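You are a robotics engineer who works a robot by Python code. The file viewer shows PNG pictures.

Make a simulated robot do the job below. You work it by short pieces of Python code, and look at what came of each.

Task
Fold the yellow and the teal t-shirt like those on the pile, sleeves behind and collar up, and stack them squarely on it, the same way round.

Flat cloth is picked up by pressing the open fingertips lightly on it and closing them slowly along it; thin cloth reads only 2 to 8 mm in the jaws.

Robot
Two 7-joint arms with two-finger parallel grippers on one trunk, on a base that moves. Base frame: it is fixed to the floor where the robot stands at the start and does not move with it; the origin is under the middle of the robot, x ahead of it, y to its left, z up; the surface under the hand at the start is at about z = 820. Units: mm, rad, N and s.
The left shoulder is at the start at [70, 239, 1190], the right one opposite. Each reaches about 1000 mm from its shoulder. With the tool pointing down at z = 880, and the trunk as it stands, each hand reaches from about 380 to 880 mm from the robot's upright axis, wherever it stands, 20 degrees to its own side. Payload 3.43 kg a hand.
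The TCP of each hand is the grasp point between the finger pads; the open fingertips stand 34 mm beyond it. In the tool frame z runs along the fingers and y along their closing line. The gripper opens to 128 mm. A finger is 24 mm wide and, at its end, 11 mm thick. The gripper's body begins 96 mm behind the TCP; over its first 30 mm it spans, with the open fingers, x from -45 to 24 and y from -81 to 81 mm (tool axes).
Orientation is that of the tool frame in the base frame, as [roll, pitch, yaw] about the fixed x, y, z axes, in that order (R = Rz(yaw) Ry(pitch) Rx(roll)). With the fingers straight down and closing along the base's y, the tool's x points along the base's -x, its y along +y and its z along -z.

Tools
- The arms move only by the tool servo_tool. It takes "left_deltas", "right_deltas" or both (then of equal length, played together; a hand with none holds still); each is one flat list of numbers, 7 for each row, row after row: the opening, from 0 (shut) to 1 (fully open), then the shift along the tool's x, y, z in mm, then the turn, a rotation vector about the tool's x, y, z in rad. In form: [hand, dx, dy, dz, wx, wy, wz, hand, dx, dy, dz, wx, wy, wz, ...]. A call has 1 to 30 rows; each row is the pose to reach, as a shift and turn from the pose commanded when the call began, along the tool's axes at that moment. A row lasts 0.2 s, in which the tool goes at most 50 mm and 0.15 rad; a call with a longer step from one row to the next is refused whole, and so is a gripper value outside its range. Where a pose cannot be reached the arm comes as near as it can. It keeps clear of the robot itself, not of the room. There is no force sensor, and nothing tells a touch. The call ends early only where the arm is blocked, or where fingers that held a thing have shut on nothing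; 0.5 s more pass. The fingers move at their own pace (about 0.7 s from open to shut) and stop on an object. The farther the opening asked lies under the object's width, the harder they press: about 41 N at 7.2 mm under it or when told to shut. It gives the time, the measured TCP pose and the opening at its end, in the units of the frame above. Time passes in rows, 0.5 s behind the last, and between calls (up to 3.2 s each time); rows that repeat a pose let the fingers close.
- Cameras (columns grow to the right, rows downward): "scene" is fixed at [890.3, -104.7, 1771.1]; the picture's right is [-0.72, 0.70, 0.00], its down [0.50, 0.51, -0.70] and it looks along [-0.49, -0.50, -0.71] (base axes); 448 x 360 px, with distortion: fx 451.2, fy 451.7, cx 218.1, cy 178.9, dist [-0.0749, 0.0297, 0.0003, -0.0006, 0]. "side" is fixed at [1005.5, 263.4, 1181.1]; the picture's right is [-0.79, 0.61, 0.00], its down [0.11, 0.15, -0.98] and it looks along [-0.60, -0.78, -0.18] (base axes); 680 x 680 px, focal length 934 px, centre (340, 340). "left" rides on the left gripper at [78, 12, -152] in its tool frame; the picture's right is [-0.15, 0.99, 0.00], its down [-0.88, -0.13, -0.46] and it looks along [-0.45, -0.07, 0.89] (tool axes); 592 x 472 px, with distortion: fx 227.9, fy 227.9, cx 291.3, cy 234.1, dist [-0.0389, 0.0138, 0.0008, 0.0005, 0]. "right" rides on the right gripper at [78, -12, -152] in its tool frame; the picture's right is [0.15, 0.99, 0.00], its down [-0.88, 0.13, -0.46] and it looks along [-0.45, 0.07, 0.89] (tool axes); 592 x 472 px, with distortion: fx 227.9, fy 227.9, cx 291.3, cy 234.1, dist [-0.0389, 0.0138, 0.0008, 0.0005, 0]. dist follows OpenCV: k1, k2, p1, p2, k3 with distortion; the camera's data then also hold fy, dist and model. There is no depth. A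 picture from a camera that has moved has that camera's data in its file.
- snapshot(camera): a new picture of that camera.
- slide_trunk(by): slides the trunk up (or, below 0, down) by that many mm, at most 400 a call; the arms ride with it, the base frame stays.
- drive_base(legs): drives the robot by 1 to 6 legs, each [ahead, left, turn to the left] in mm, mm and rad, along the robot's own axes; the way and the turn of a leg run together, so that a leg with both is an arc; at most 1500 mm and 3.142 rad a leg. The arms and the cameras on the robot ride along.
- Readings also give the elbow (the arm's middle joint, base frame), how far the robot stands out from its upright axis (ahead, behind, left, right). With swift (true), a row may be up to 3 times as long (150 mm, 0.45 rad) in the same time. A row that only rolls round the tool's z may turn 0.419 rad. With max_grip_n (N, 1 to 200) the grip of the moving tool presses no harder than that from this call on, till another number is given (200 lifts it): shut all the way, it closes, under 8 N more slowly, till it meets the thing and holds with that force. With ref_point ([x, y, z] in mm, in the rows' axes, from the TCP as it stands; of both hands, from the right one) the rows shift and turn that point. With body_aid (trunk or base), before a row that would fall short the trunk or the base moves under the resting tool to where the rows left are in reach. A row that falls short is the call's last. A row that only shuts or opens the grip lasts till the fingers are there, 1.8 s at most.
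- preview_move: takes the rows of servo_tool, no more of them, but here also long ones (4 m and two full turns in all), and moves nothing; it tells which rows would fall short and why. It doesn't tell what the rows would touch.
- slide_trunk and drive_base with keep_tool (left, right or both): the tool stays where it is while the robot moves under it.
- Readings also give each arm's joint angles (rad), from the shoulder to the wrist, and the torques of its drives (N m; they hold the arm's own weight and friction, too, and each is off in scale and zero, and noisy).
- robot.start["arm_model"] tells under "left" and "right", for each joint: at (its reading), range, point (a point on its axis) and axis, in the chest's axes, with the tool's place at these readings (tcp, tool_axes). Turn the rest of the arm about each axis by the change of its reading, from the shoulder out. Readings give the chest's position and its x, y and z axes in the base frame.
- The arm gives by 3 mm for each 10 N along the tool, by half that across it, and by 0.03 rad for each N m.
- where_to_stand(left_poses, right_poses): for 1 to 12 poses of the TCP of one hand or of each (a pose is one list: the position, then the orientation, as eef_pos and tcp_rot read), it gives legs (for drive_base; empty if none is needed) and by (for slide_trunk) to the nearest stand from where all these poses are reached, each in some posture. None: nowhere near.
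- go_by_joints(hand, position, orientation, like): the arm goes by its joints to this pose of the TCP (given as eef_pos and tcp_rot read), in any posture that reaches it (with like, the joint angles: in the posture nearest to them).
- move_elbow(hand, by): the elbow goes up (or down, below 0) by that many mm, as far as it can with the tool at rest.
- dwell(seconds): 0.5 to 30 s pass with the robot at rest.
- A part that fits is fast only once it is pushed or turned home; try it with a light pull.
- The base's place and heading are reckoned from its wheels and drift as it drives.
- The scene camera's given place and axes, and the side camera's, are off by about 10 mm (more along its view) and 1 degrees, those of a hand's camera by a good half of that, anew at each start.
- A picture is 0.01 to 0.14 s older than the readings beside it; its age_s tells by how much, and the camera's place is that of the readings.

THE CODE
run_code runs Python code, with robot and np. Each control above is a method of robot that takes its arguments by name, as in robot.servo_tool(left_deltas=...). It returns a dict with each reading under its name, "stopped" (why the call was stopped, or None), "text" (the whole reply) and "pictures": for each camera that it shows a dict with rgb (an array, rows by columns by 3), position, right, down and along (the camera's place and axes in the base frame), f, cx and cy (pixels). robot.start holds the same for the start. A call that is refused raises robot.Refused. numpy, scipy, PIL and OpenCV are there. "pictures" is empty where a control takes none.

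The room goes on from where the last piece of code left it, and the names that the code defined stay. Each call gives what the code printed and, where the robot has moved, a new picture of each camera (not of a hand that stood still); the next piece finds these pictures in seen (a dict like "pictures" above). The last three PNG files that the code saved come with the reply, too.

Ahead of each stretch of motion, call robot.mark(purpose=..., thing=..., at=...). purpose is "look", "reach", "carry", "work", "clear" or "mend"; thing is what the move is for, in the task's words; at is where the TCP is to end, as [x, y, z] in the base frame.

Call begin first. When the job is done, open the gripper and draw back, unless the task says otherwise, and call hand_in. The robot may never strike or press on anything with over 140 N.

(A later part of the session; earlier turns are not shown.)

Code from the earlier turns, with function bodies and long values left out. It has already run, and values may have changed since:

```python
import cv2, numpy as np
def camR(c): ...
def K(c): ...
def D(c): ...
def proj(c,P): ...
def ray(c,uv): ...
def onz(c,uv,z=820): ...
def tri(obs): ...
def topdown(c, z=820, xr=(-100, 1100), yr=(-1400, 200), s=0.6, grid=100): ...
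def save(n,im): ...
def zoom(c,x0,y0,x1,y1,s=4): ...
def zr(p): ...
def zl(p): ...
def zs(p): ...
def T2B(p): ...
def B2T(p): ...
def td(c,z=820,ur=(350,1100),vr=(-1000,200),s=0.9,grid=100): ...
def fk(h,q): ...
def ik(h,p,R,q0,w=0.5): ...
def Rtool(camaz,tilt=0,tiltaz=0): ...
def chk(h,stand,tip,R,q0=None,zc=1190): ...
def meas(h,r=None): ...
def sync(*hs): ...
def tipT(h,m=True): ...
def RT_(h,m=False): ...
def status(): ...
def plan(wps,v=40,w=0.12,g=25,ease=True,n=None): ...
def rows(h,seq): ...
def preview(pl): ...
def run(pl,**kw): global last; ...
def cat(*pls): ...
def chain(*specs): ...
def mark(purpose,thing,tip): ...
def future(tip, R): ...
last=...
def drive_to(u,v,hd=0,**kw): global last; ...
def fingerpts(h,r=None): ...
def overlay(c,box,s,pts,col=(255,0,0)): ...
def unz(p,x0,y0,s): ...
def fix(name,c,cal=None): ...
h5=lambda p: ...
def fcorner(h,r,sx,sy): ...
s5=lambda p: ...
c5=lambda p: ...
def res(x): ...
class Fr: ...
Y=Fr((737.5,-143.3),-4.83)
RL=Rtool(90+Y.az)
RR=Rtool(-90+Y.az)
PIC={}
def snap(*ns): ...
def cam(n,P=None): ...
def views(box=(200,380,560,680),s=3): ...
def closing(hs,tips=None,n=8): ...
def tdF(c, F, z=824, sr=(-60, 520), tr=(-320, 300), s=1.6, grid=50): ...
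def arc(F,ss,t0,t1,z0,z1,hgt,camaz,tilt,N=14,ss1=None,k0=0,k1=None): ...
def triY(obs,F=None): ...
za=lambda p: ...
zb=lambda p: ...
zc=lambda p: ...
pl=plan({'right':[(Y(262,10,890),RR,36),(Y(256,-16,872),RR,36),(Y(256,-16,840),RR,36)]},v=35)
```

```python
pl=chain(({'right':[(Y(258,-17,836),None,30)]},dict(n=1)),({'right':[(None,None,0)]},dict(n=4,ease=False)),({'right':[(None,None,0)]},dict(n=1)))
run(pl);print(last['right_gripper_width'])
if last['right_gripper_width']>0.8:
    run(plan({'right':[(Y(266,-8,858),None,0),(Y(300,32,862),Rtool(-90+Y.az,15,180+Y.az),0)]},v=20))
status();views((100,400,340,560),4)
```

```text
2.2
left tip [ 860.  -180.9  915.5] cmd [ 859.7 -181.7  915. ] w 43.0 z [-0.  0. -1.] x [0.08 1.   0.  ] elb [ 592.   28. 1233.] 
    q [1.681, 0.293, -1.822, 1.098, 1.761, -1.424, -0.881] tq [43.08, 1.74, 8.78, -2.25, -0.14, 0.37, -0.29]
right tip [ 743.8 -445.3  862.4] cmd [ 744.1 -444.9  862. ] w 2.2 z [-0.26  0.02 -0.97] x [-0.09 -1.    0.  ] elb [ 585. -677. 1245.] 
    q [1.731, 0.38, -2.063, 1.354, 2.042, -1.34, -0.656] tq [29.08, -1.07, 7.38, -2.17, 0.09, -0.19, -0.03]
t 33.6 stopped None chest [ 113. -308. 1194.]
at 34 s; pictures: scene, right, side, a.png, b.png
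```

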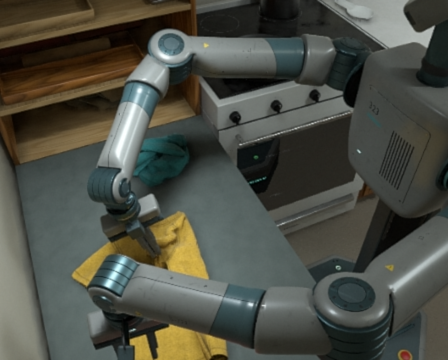

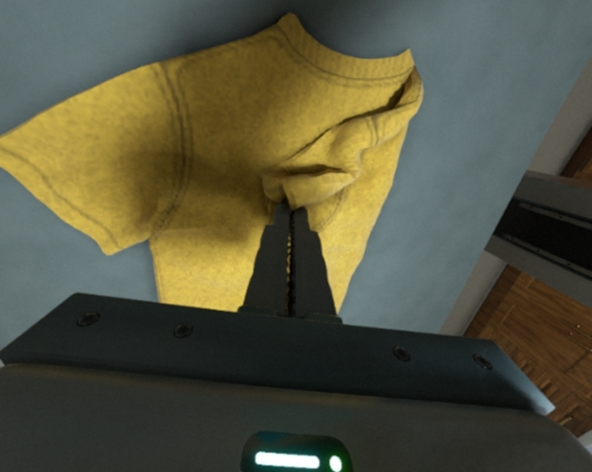

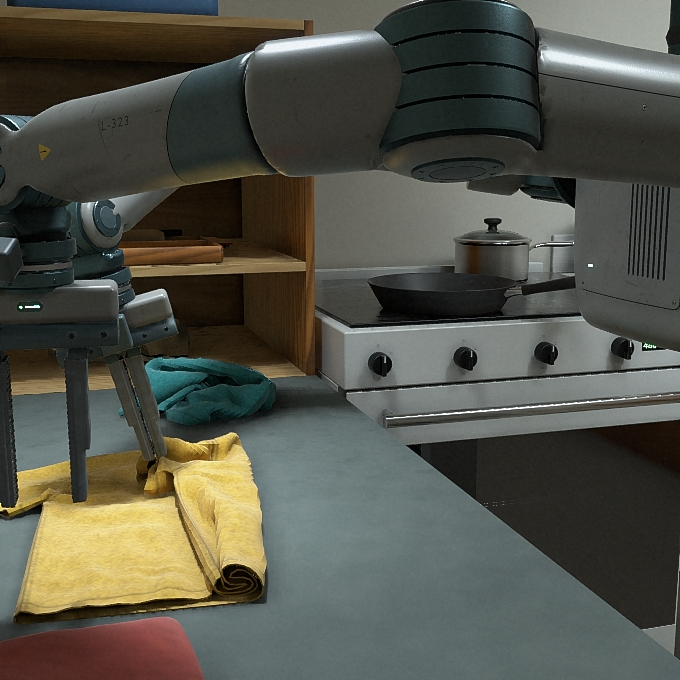

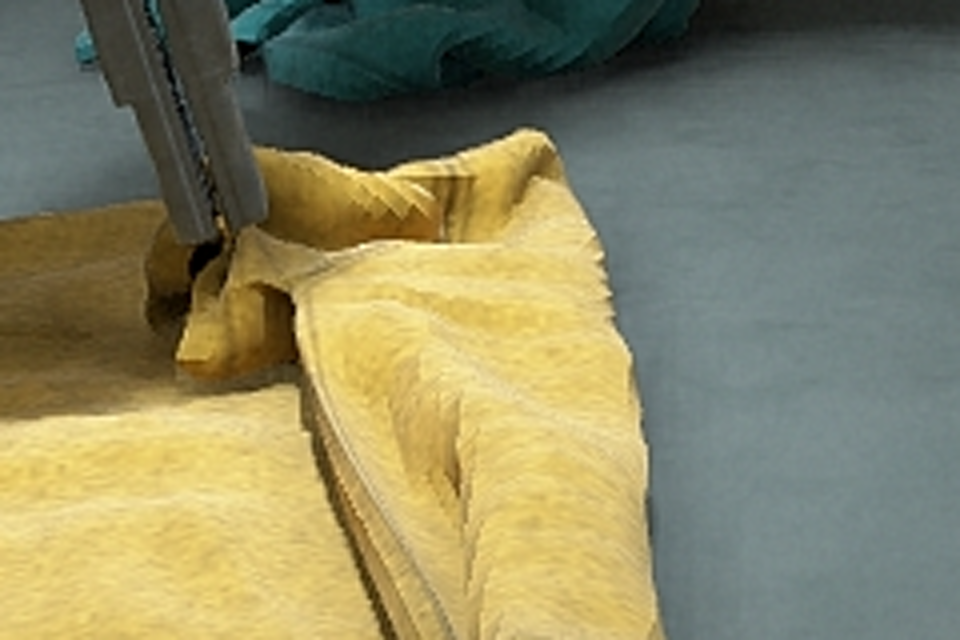

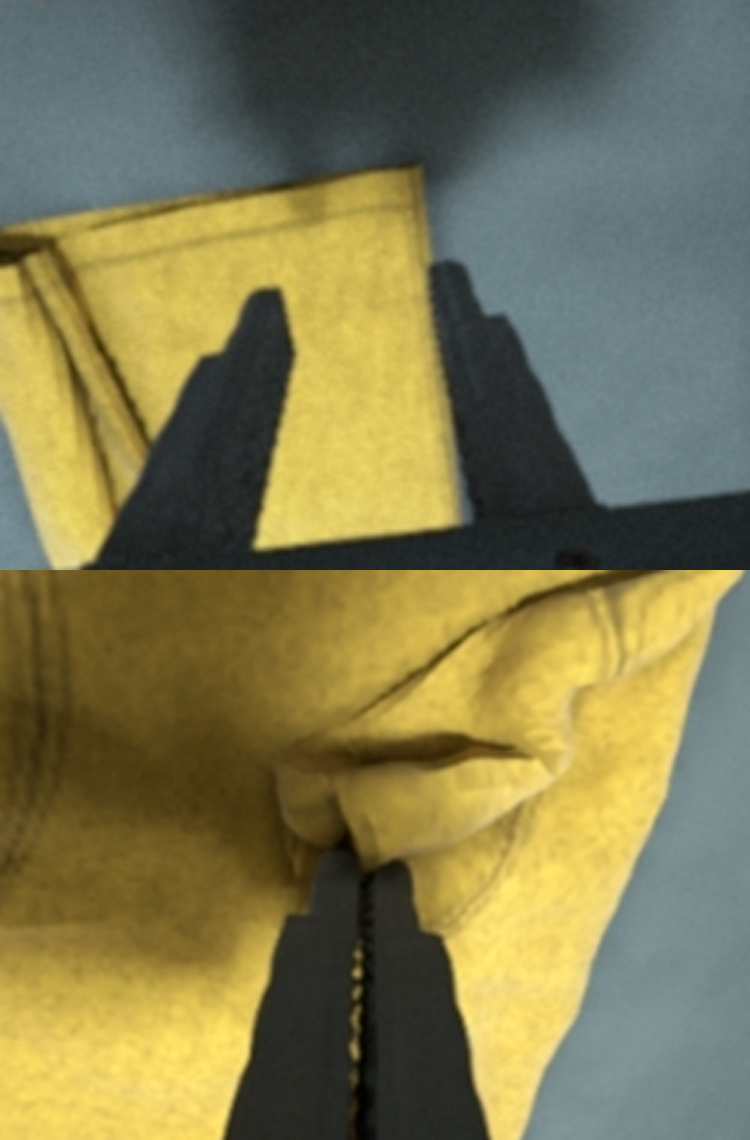

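```python
save('a',zoom(PIC['side'],120,420,320,630,5));save('b',zoom(PIC['right'],220,20,450,320,4))
save('c',np.hstack([tdF(cam('left'),Y,830,(-60,260),(-150,200),2),tdF(cam('right'),Y,830,(160,480),(-150,200),2)]))
```

```text
at 34 s; pictures: a.png, b.png, c.png
```

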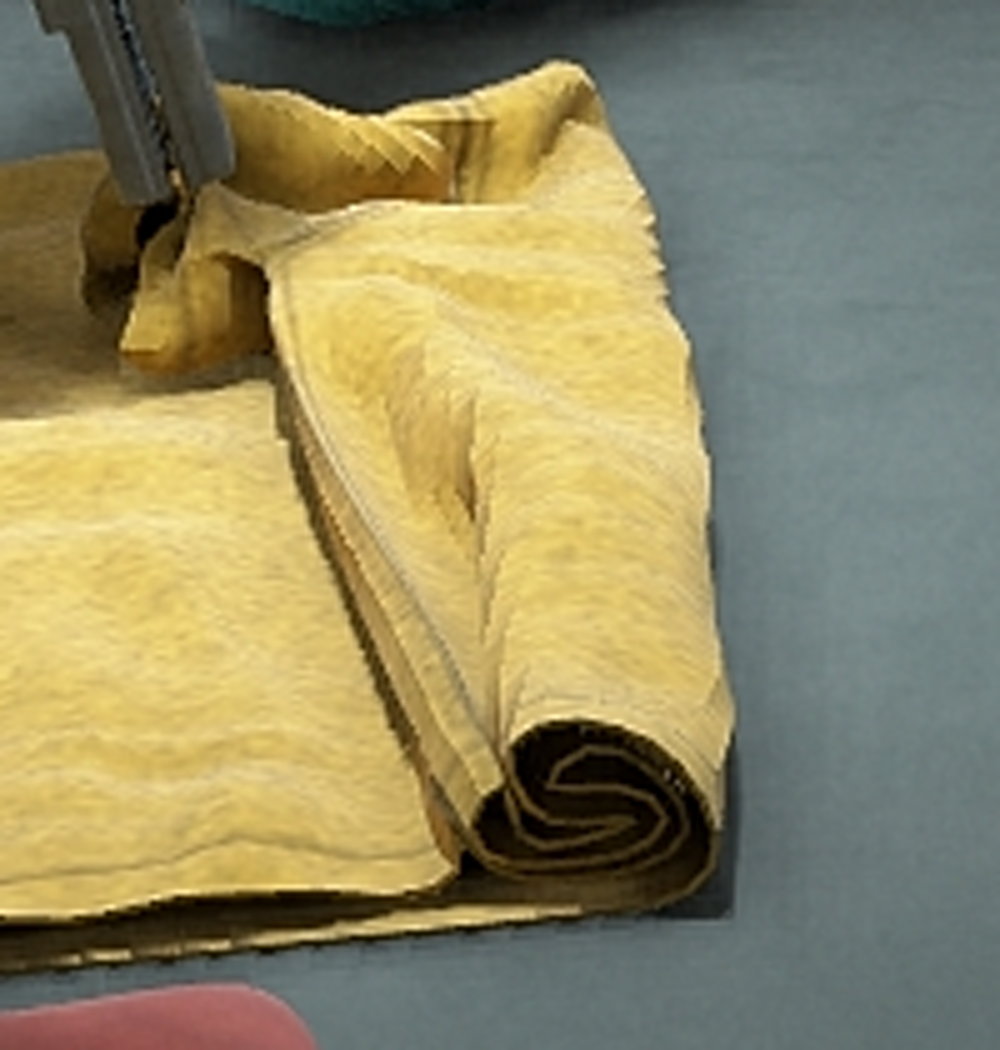

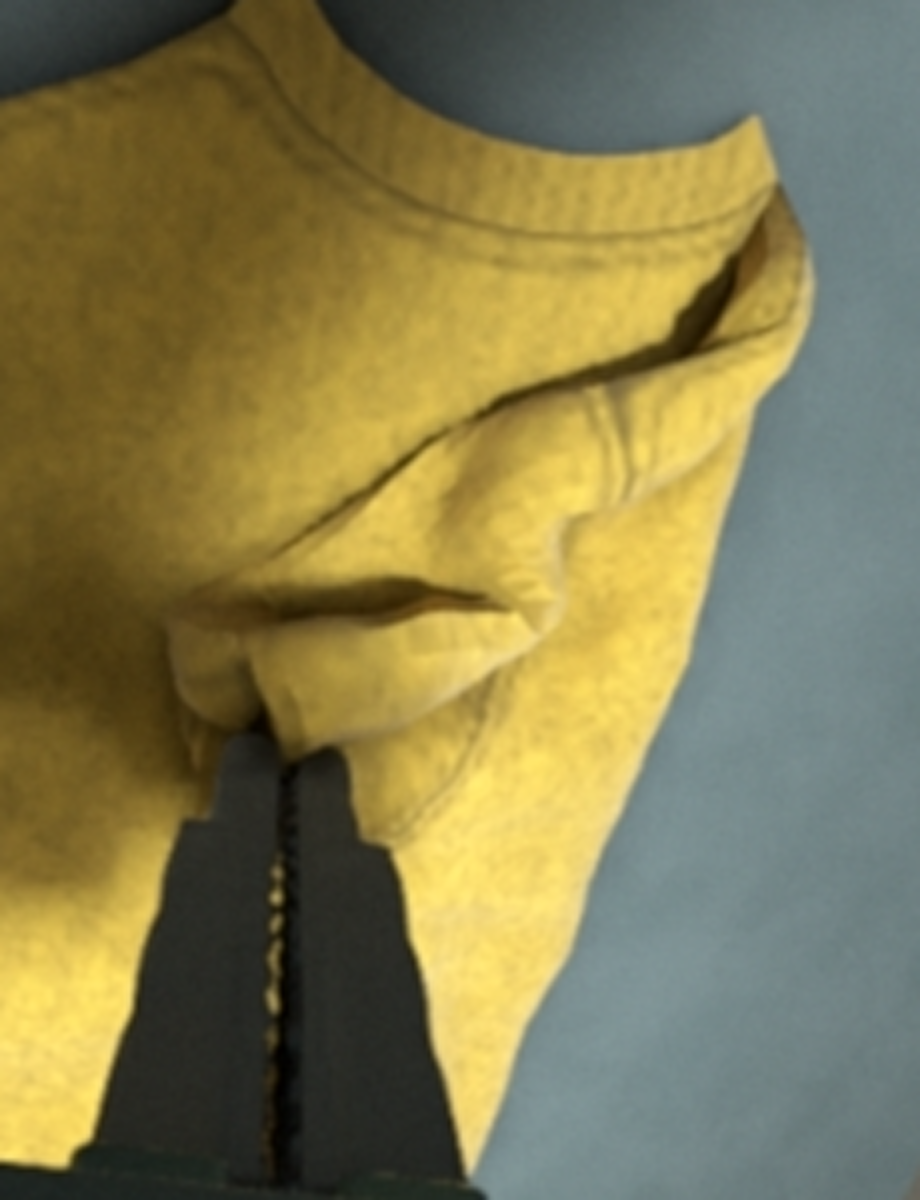

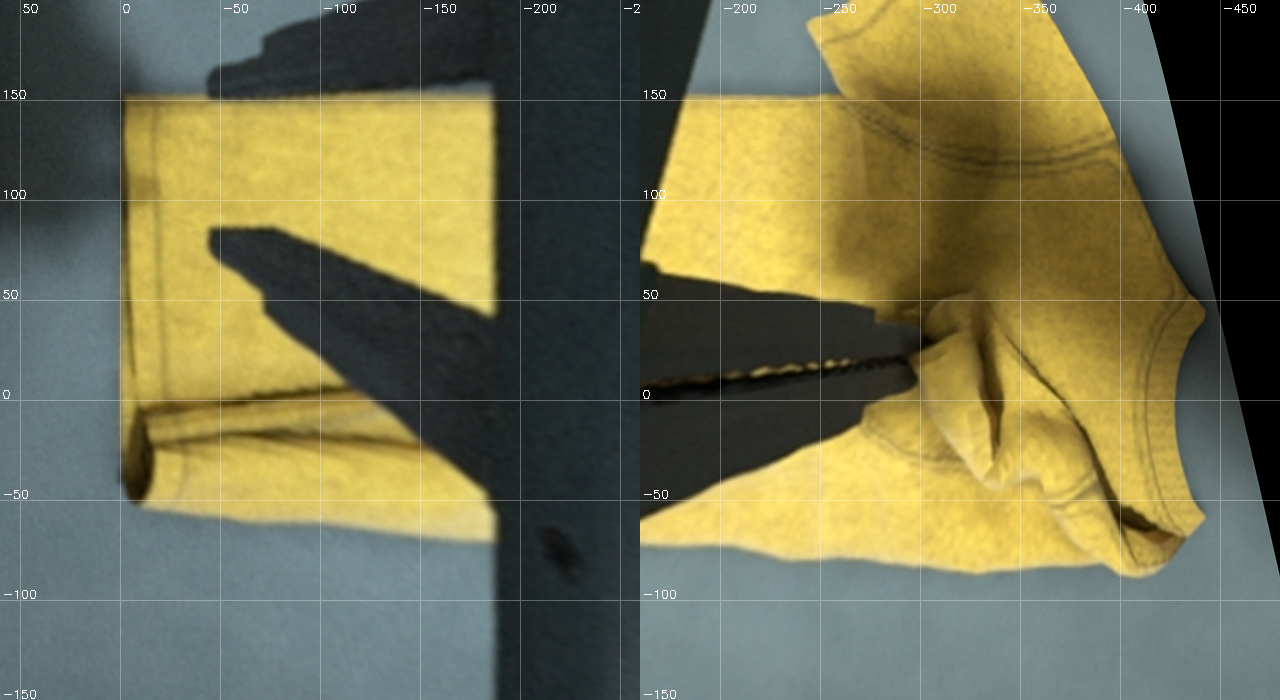

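```python
mark('mend','yellow t-shirt near flap',Y(258,-70,890))
run(plan({'right':[(Y(275,0,875),Rtool(-90+Y.az,8,180+Y.az),0),(Y(260,-35,893),RR,0),(Y(256,-70,900),RR,0)]},v=20))
status();snap();save('a',zoom(PIC['side'],120,400,360,630,4))
save('c',np.hstack([tdF(cam('left'),Y,830,(-60,260),(-150,200),2),tdF(cam('right'),Y,830,(160,480),(-150,200),2)]))
```

```text
left tip [ 860.2 -180.7  915.4] cmd [ 859.7 -181.7  915. ] w 43.0 z [-0.  0. -1.] x [0.08 1.   0.  ] elb [ 592.   28. 1232.] 
    q [1.681, 0.291, -1.822, 1.094, 1.763, -1.424, -0.885] tq [42.46, 0.06, 8.69, -3.66, -0.28, 0.35, -0.42]
right tip [ 646.2 -392.7  899.5] cmd [ 646.2 -392.5  900. ] w 2.2 z [-0.  0. -1.] x [-0.09 -1.    0.  ] elb [ 564. -687. 1322.] 
    q [1.932, 0.401, -2.114, 1.951, 1.758, -1.091, -0.068] tq [23.9, -1.45, 8.88, -2.12, -0.02, -0.04, -0.08]
t 35.7 stopped None chest [ 113. -308. 1194.]
at 36 s; pictures: scene, right, side, a.png, c.png
```

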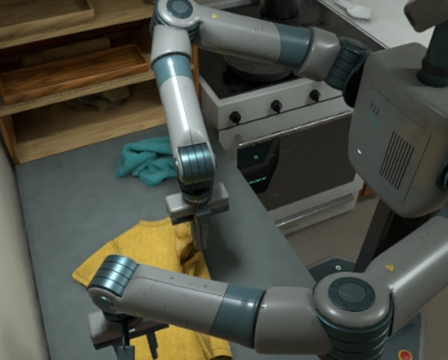

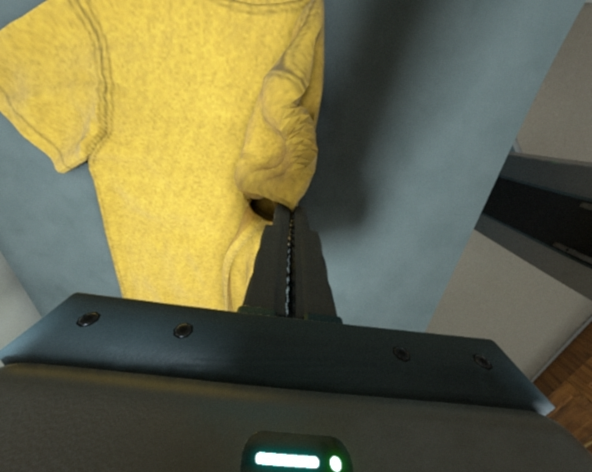

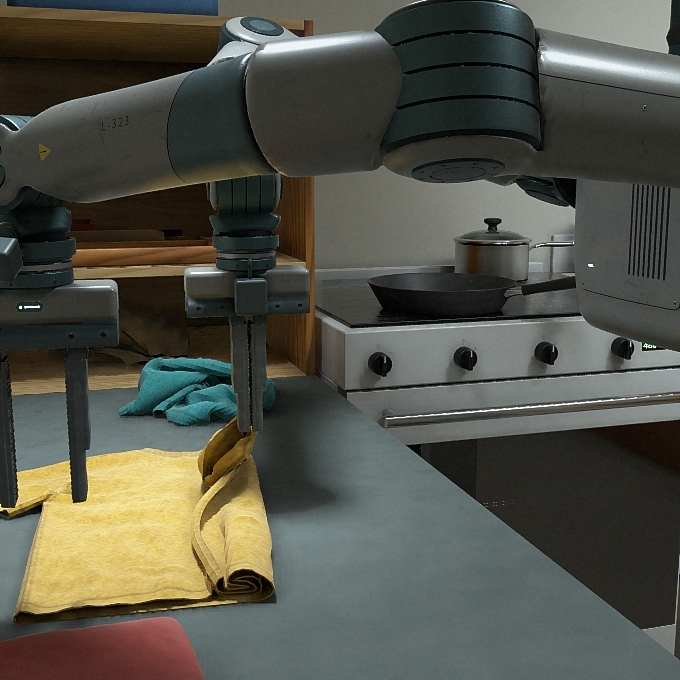

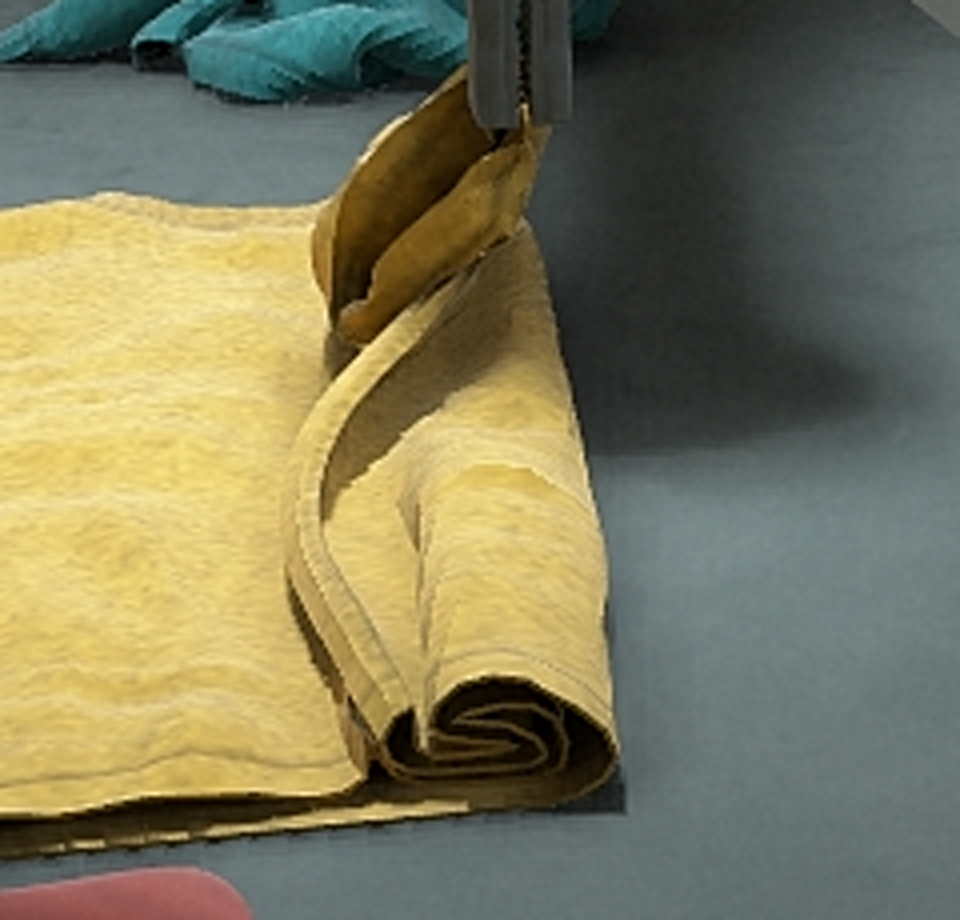

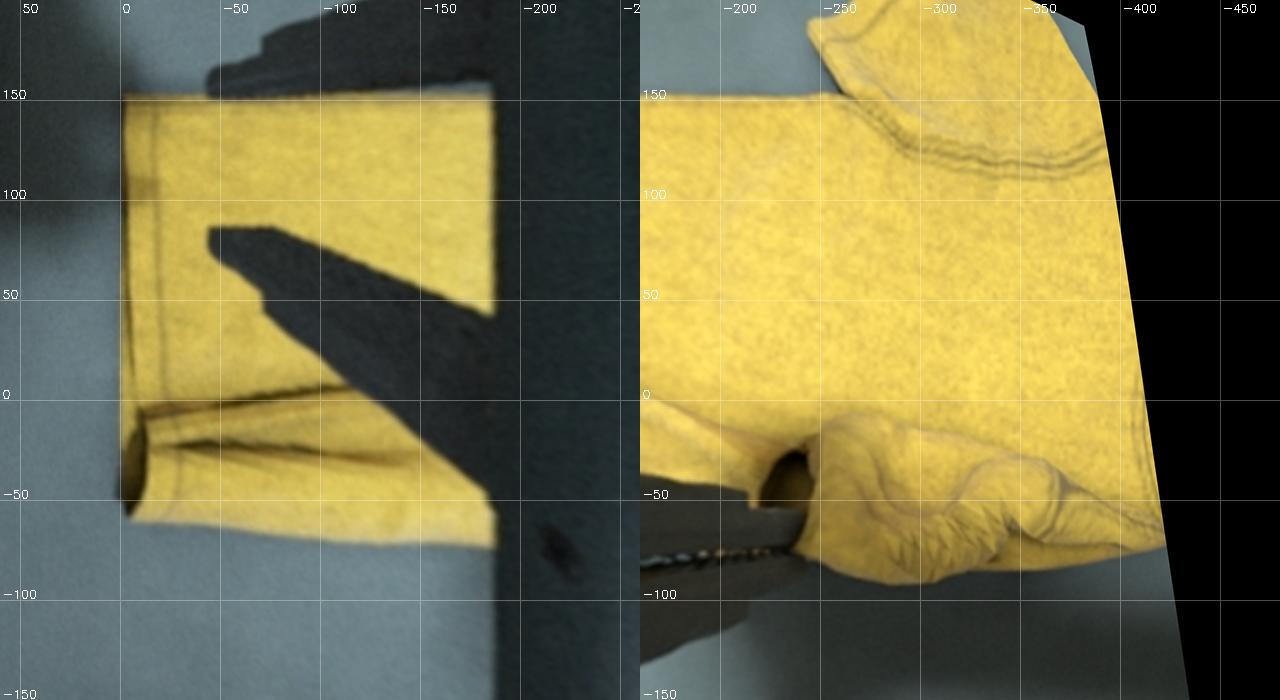

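```python
mark('mend','yellow t-shirt hem corner',Y(32,-14,829))
run(plan({'left':[(Y(32,10,880),RL,30),(Y(32,-14,855),RL,28),(Y(32,-14,829),RL,28)]},v=35))
status();views((140,500,340,630),5)
```

```text
left tip [ 720.6 -172.8  830. ] cmd [ 720.9 -174.   829. ] w 29.0 z [ 0. -0. -1.] x [ 0.08  1.   -0.  ] elb [ 565.  111. 1210.] 
    q [1.639, 0.496, -1.923, 1.703, 1.583, -1.241, -0.463] tq [33.42, 0.05, 9.43, -2.99, 0.16, 0.26, -0.31]
right tip [ 645.6 -392.6  899.9] cmd [ 646.2 -392.5  900. ] w 2.2 z [ 0. -0. -1.] x [-0.08 -1.    0.  ] elb [ 563. -686. 1323.] 
    q [1.934, 0.4, -2.115, 1.957, 1.752, -1.091, -0.059] tq [24.31, -1.2, 8.63, -1.98, -0.14, 0.01, -0.01]
t 37.6 stopped None chest [ 112. -307. 1194.]
at 38 s; pictures: scene, left, side, a.png, b.png
```

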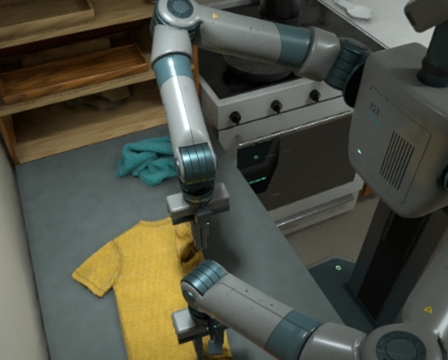

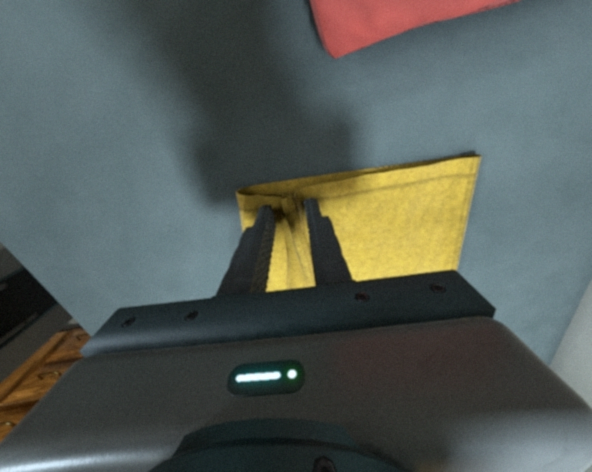

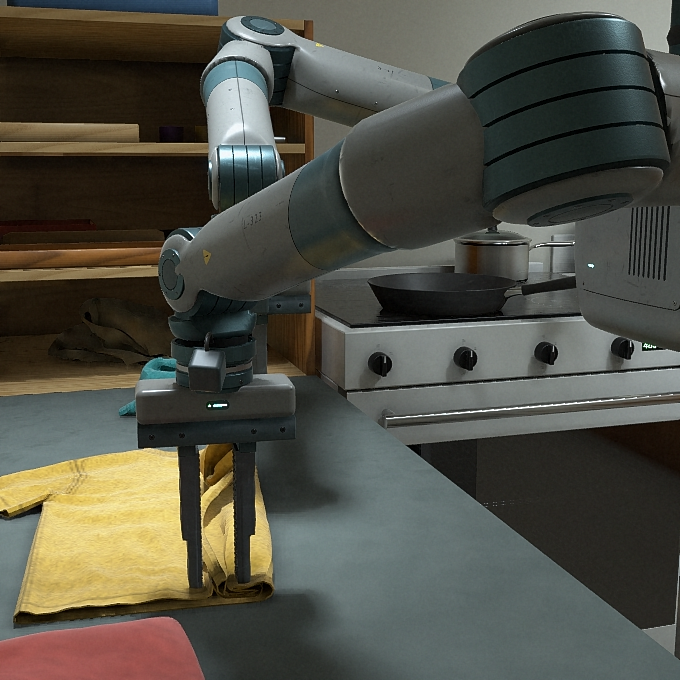

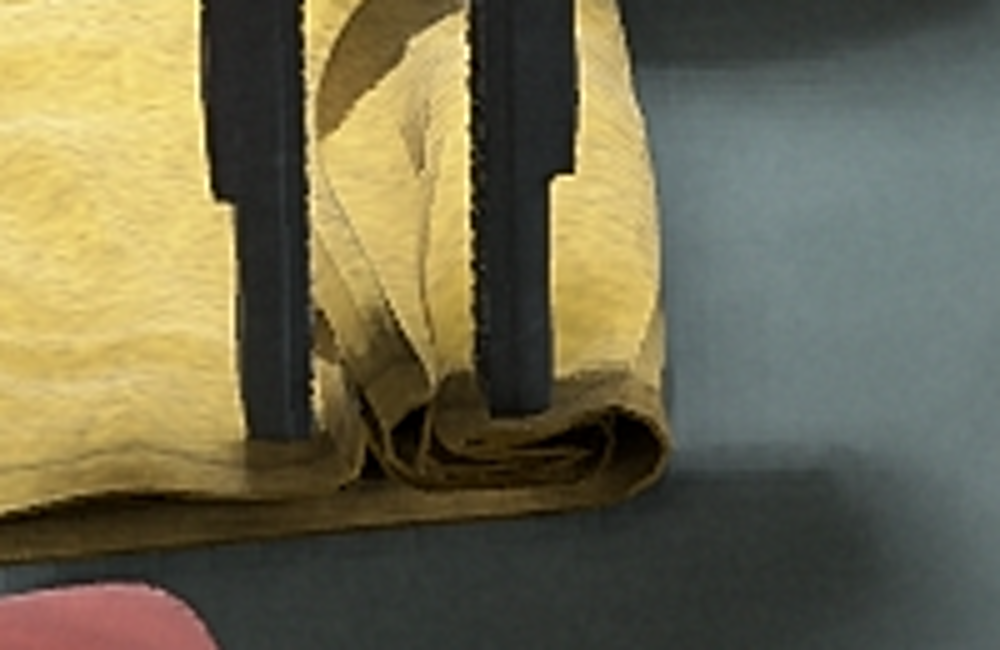

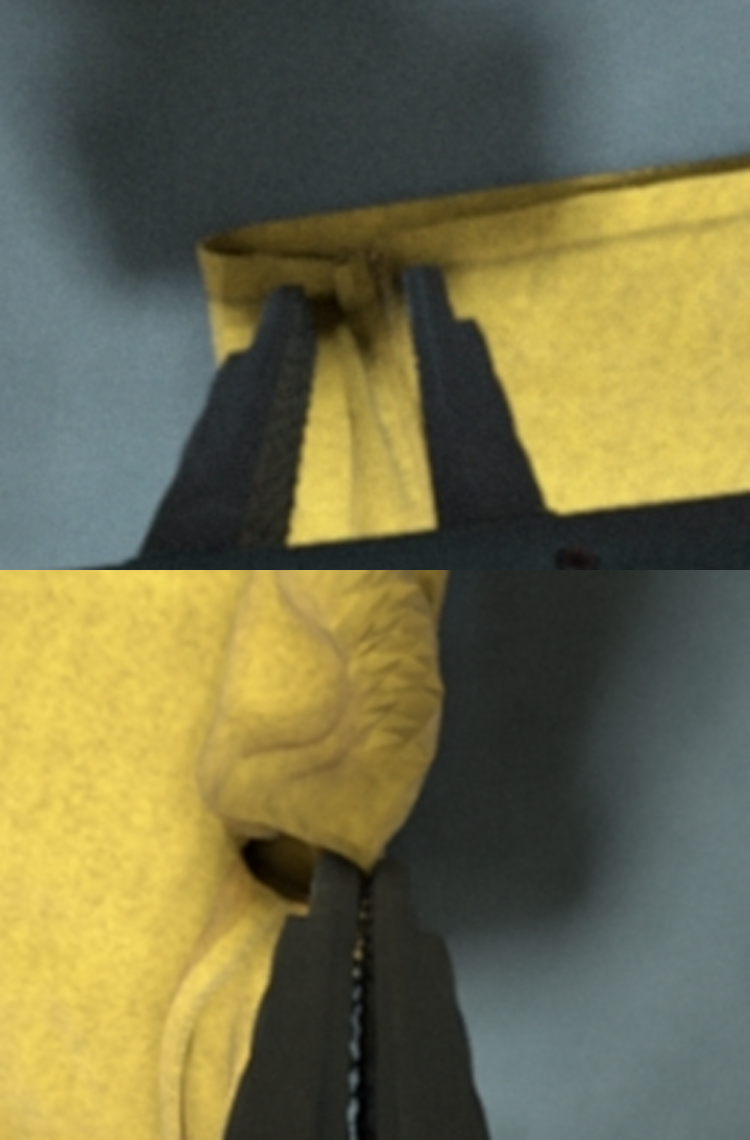

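```python
mark('mend','yellow t-shirt near flap',Y(256,-185,870))
run(plan({'left':[(Y(32,-14,865),RL,28),(Y(30,-30,900),RL,36),(Y(25,-50,915),RL,40),(Y(25,-60,915),RL,44)],
          'right':[(Y(256,-75,905),RR,0),(Y(256,-100,925),RR,0),(Y(256,-150,910),RR,0),(Y(256,-190,868),RR,0)]},v=25))
status();snap();save('a',zoom(PIC['side'],140,400,440,630,4))
save('c',np.hstack([tdF(cam('left'),Y,830,(-60,260),(-250,150),2),tdF(cam('right'),Y,830,(160,480),(-250,150),2)]))
```

```text
left tip [ 675.2 -162.1  915.2] cmd [ 675.6 -163.2  915. ] w 43.0 z [ 0. -0. -1.] x [ 0.08  1.   -0.  ] elb [ 544.  143. 1260.] 
    q [1.77, 0.579, -1.864, 1.899, 1.669, -1.344, -0.375] tq [34.21, 0.64, 11.52, -4.5, 0.02, 0.21, -0.45]
right tip [ 525.8 -382.7  868.1] cmd [ 526.6 -382.4  868. ] w 2.2 z [ 0. -0. -1.] x [-0.09 -1.    0.  ] elb [ 572. -662. 1323.] 
    q [1.929, 0.342, -2.164, 2.293, 1.525, -1.005, 0.384] tq [21.67, -1.0, 7.6, -0.64, -0.02, 0.12, -0.06]
t 39.9 stopped None chest [ 112. -307. 1195.]
at 40 s; pictures: scene, right, left, side, a.png, c.png
```

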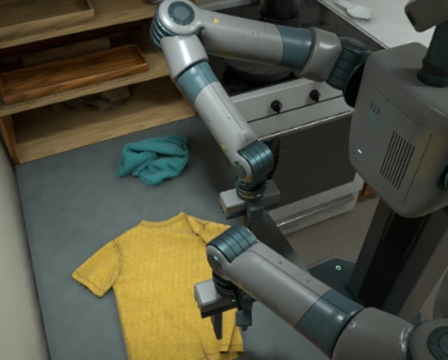

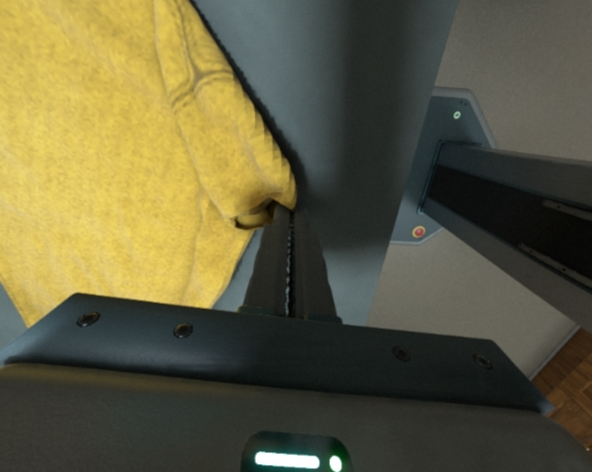

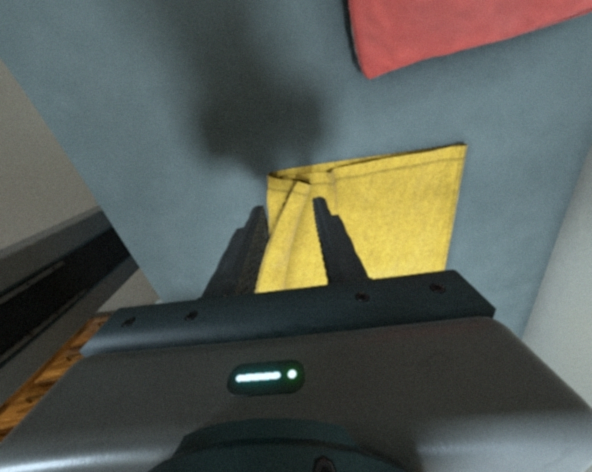

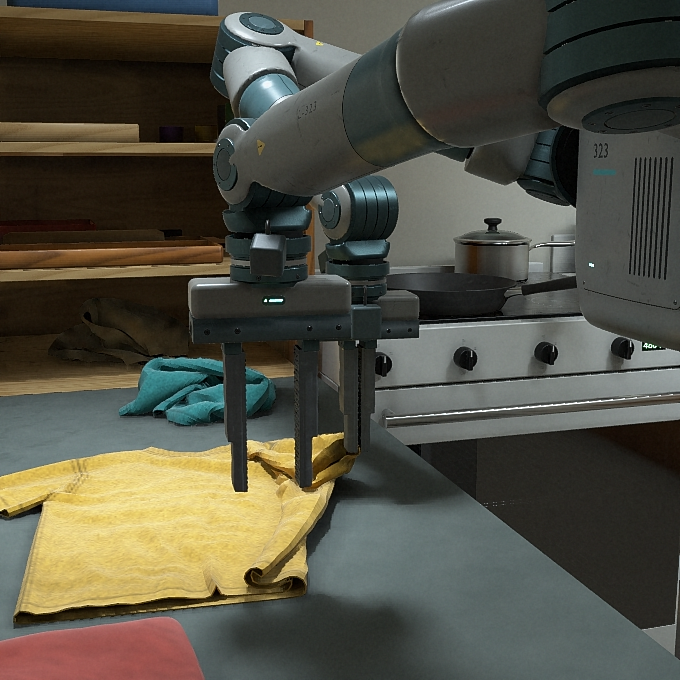

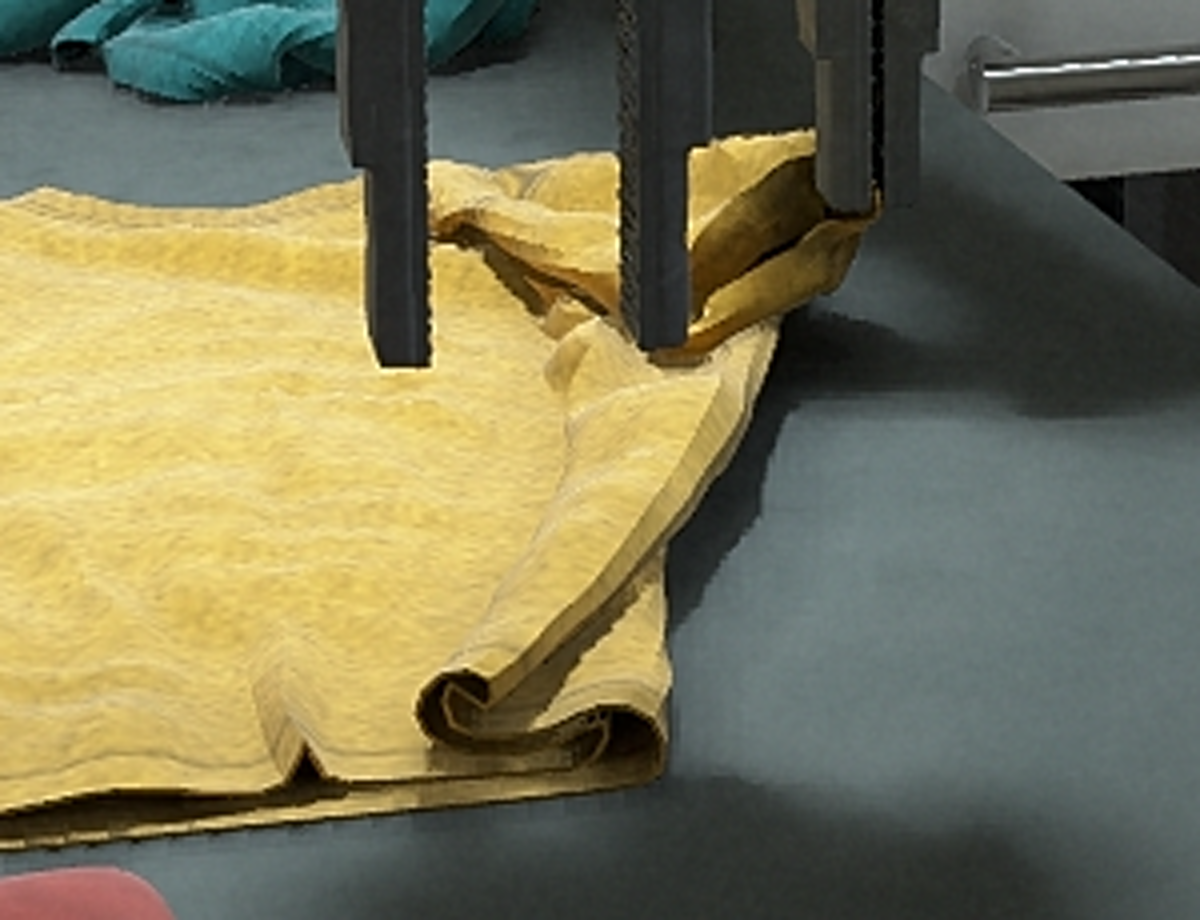

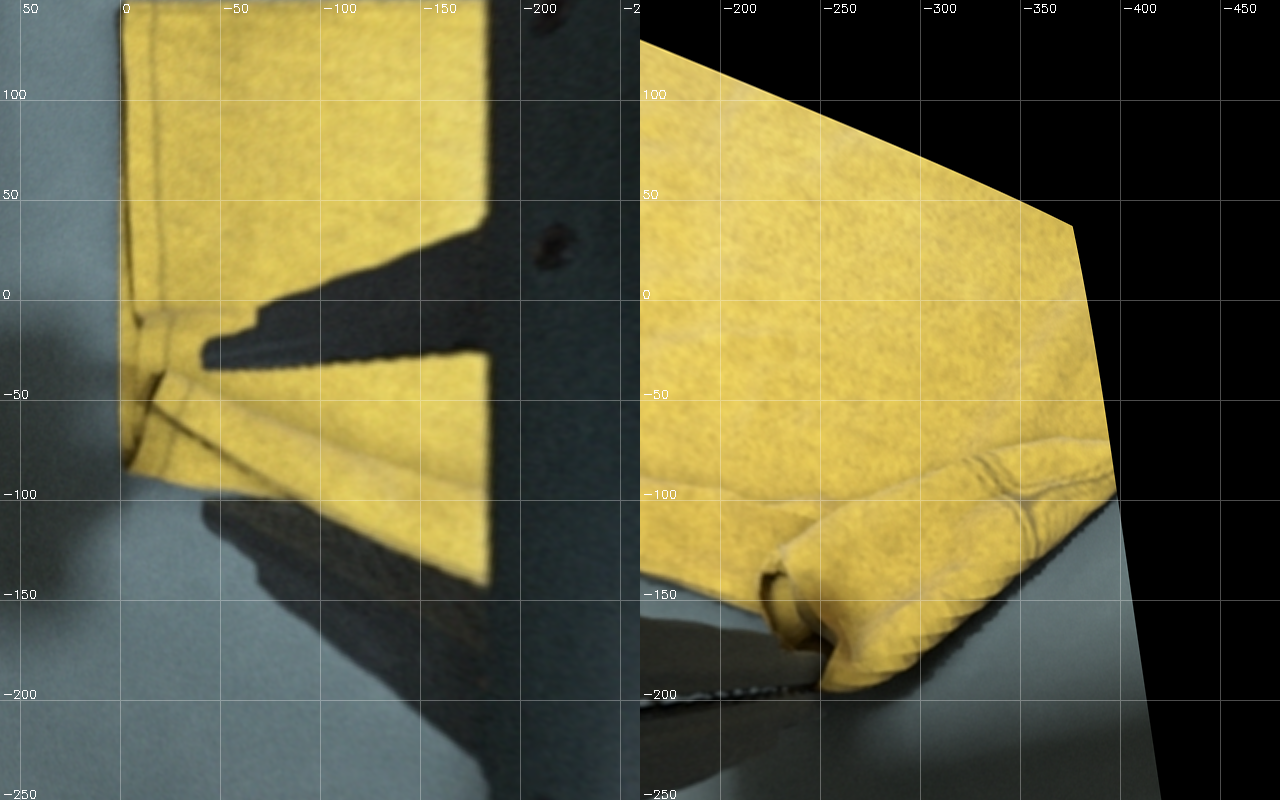

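```python
mark('mend','yellow t-shirt hem corner',Y(34,-52,831))
pl=chain(({'left':[(Y(34,-52,865),RL,36),(Y(34,-52,831),RL,36)]},dict(v=30)))
run(pl);status();views((200,510,340,620),6)
```

```text
left tip [ 682.6 -171.6  830.9] cmd [ 682.8 -172.8  831. ] w 37.0 z [-0. -0. -1.] x [ 0.08  1.   -0.  ] elb [ 559.  126. 1213.] 
    q [1.651, 0.531, -1.932, 1.836, 1.553, -1.243, -0.363] tq [35.4, 0.57, 11.23, -2.4, -0.31, 0.34, -0.25]
right tip [ 525.8 -382.6  868.3] cmd [ 526.6 -382.4  868. ] w 2.2 z [ 0. -0. -1.] x [-0.08 -1.    0.  ] elb [ 571. -663. 1322.] 
    q [1.932, 0.344, -2.162, 2.293, 1.531, -1.007, 0.38] tq [21.33, -1.26, 6.75, -1.07, 0.03, -0.01, -0.15]
t 41.2 stopped None chest [ 112. -307. 1193.]
at 41 s; pictures: scene, left, side, a.png, b.png
```

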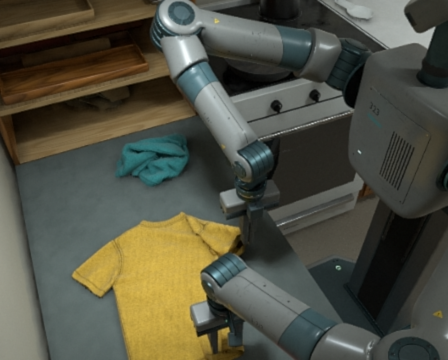

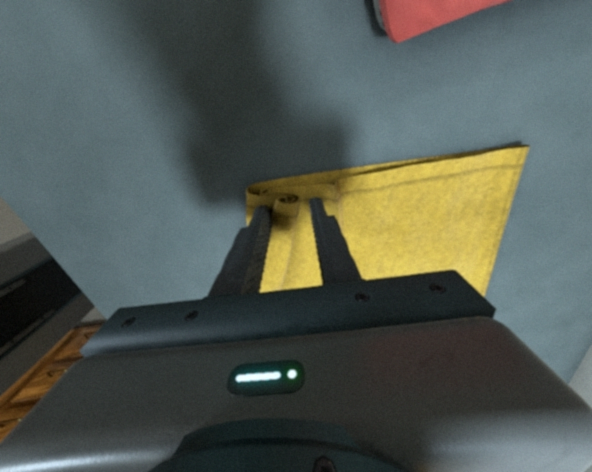

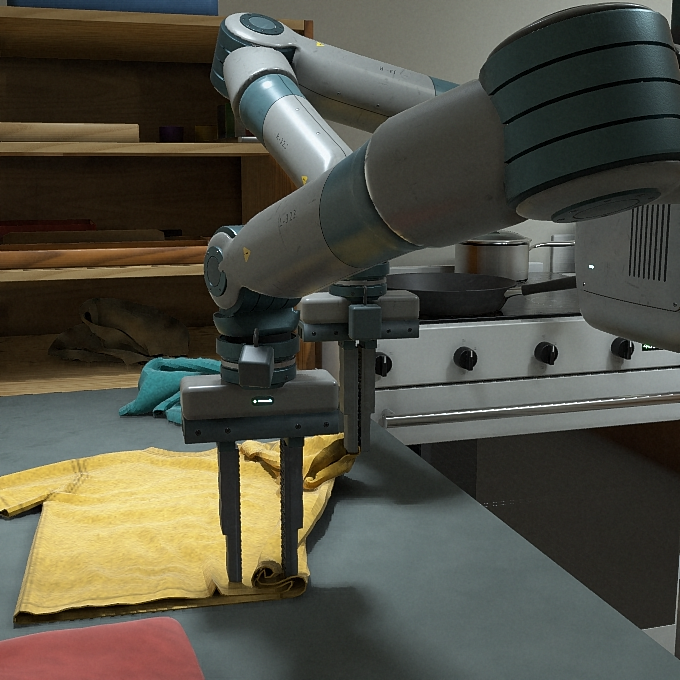

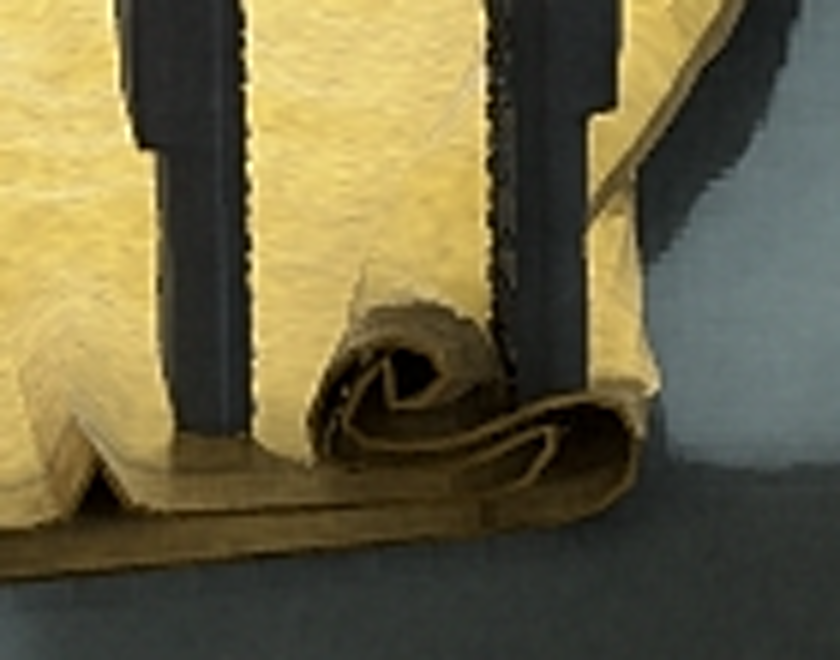

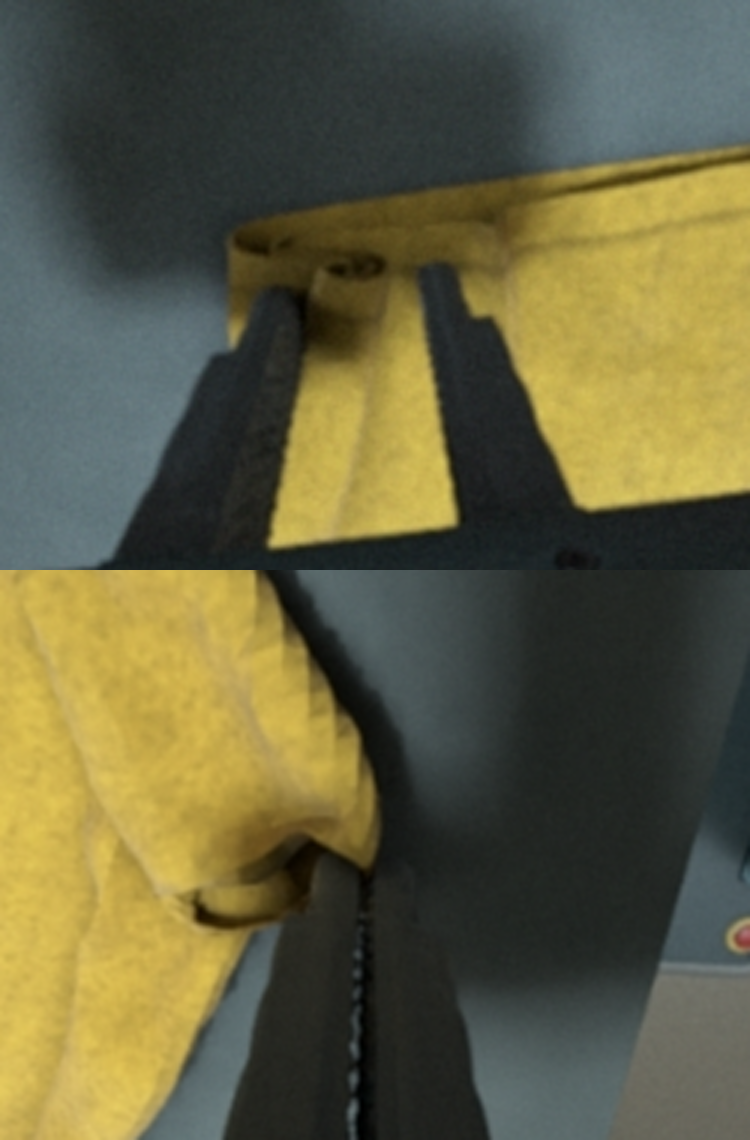

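```python
run(closing(['left'],{'left':Y(34,-55,832)},n=5));print(last['left_gripper_width'])
mark('mend','yellow t-shirt near side',Y(28,-142,835))
run(plan({'left':[(Y(33,-65,855),RL,0),(Y(31,-95,866),RL,0),(Y(29,-128,855),RL,0),(Y(28,-144,836),RL,0)],
          'right':[(Y(256,-196,862),RR,0),(Y(256,-205,853),RR,0),(Y(256,-213,843),RR,0),(Y(256,-219,832),RR,0)]},v=20))
status();snap();save('a',zoom(PIC['side'],170,400,470,630,4))
save('c',np.hstack([tdF(cam('left'),Y,826,(-60,260),(-300,100),2),tdF(cam('right'),Y,826,(160,480),(-300,100),2)]))
```

```text
3.5
left tip [ 591.5 -158.   835.8] cmd [ 591.7 -159.1  836. ] w 3.5 z [ 0.01  0.   -1.  ] x [0.08 1.   0.  ] elb [ 541.  157. 1218.] 
    q [1.663, 0.618, -1.958, 2.149, 1.44, -1.253, -0.12] tq [30.28, 1.62, 9.7, -0.27, -0.22, 0.23, -0.53]
right tip [ 497.4 -379.8  831.5] cmd [ 497.7 -380.   832. ] w 2.2 z [ 0. -0. -1.] x [-0.08 -1.    0.  ] elb [ 585. -646. 1290.] 
    q [1.843, 0.3, -2.197, 2.342, 1.37, -1.007, 0.536] tq [21.56, -1.05, 6.65, 0.2, -0.03, -0.04, -0.01]
t 45.0 stopped None chest [ 112. -307. 1196.]
at 45 s; pictures: scene, right, left, side, a.png, c.png
```

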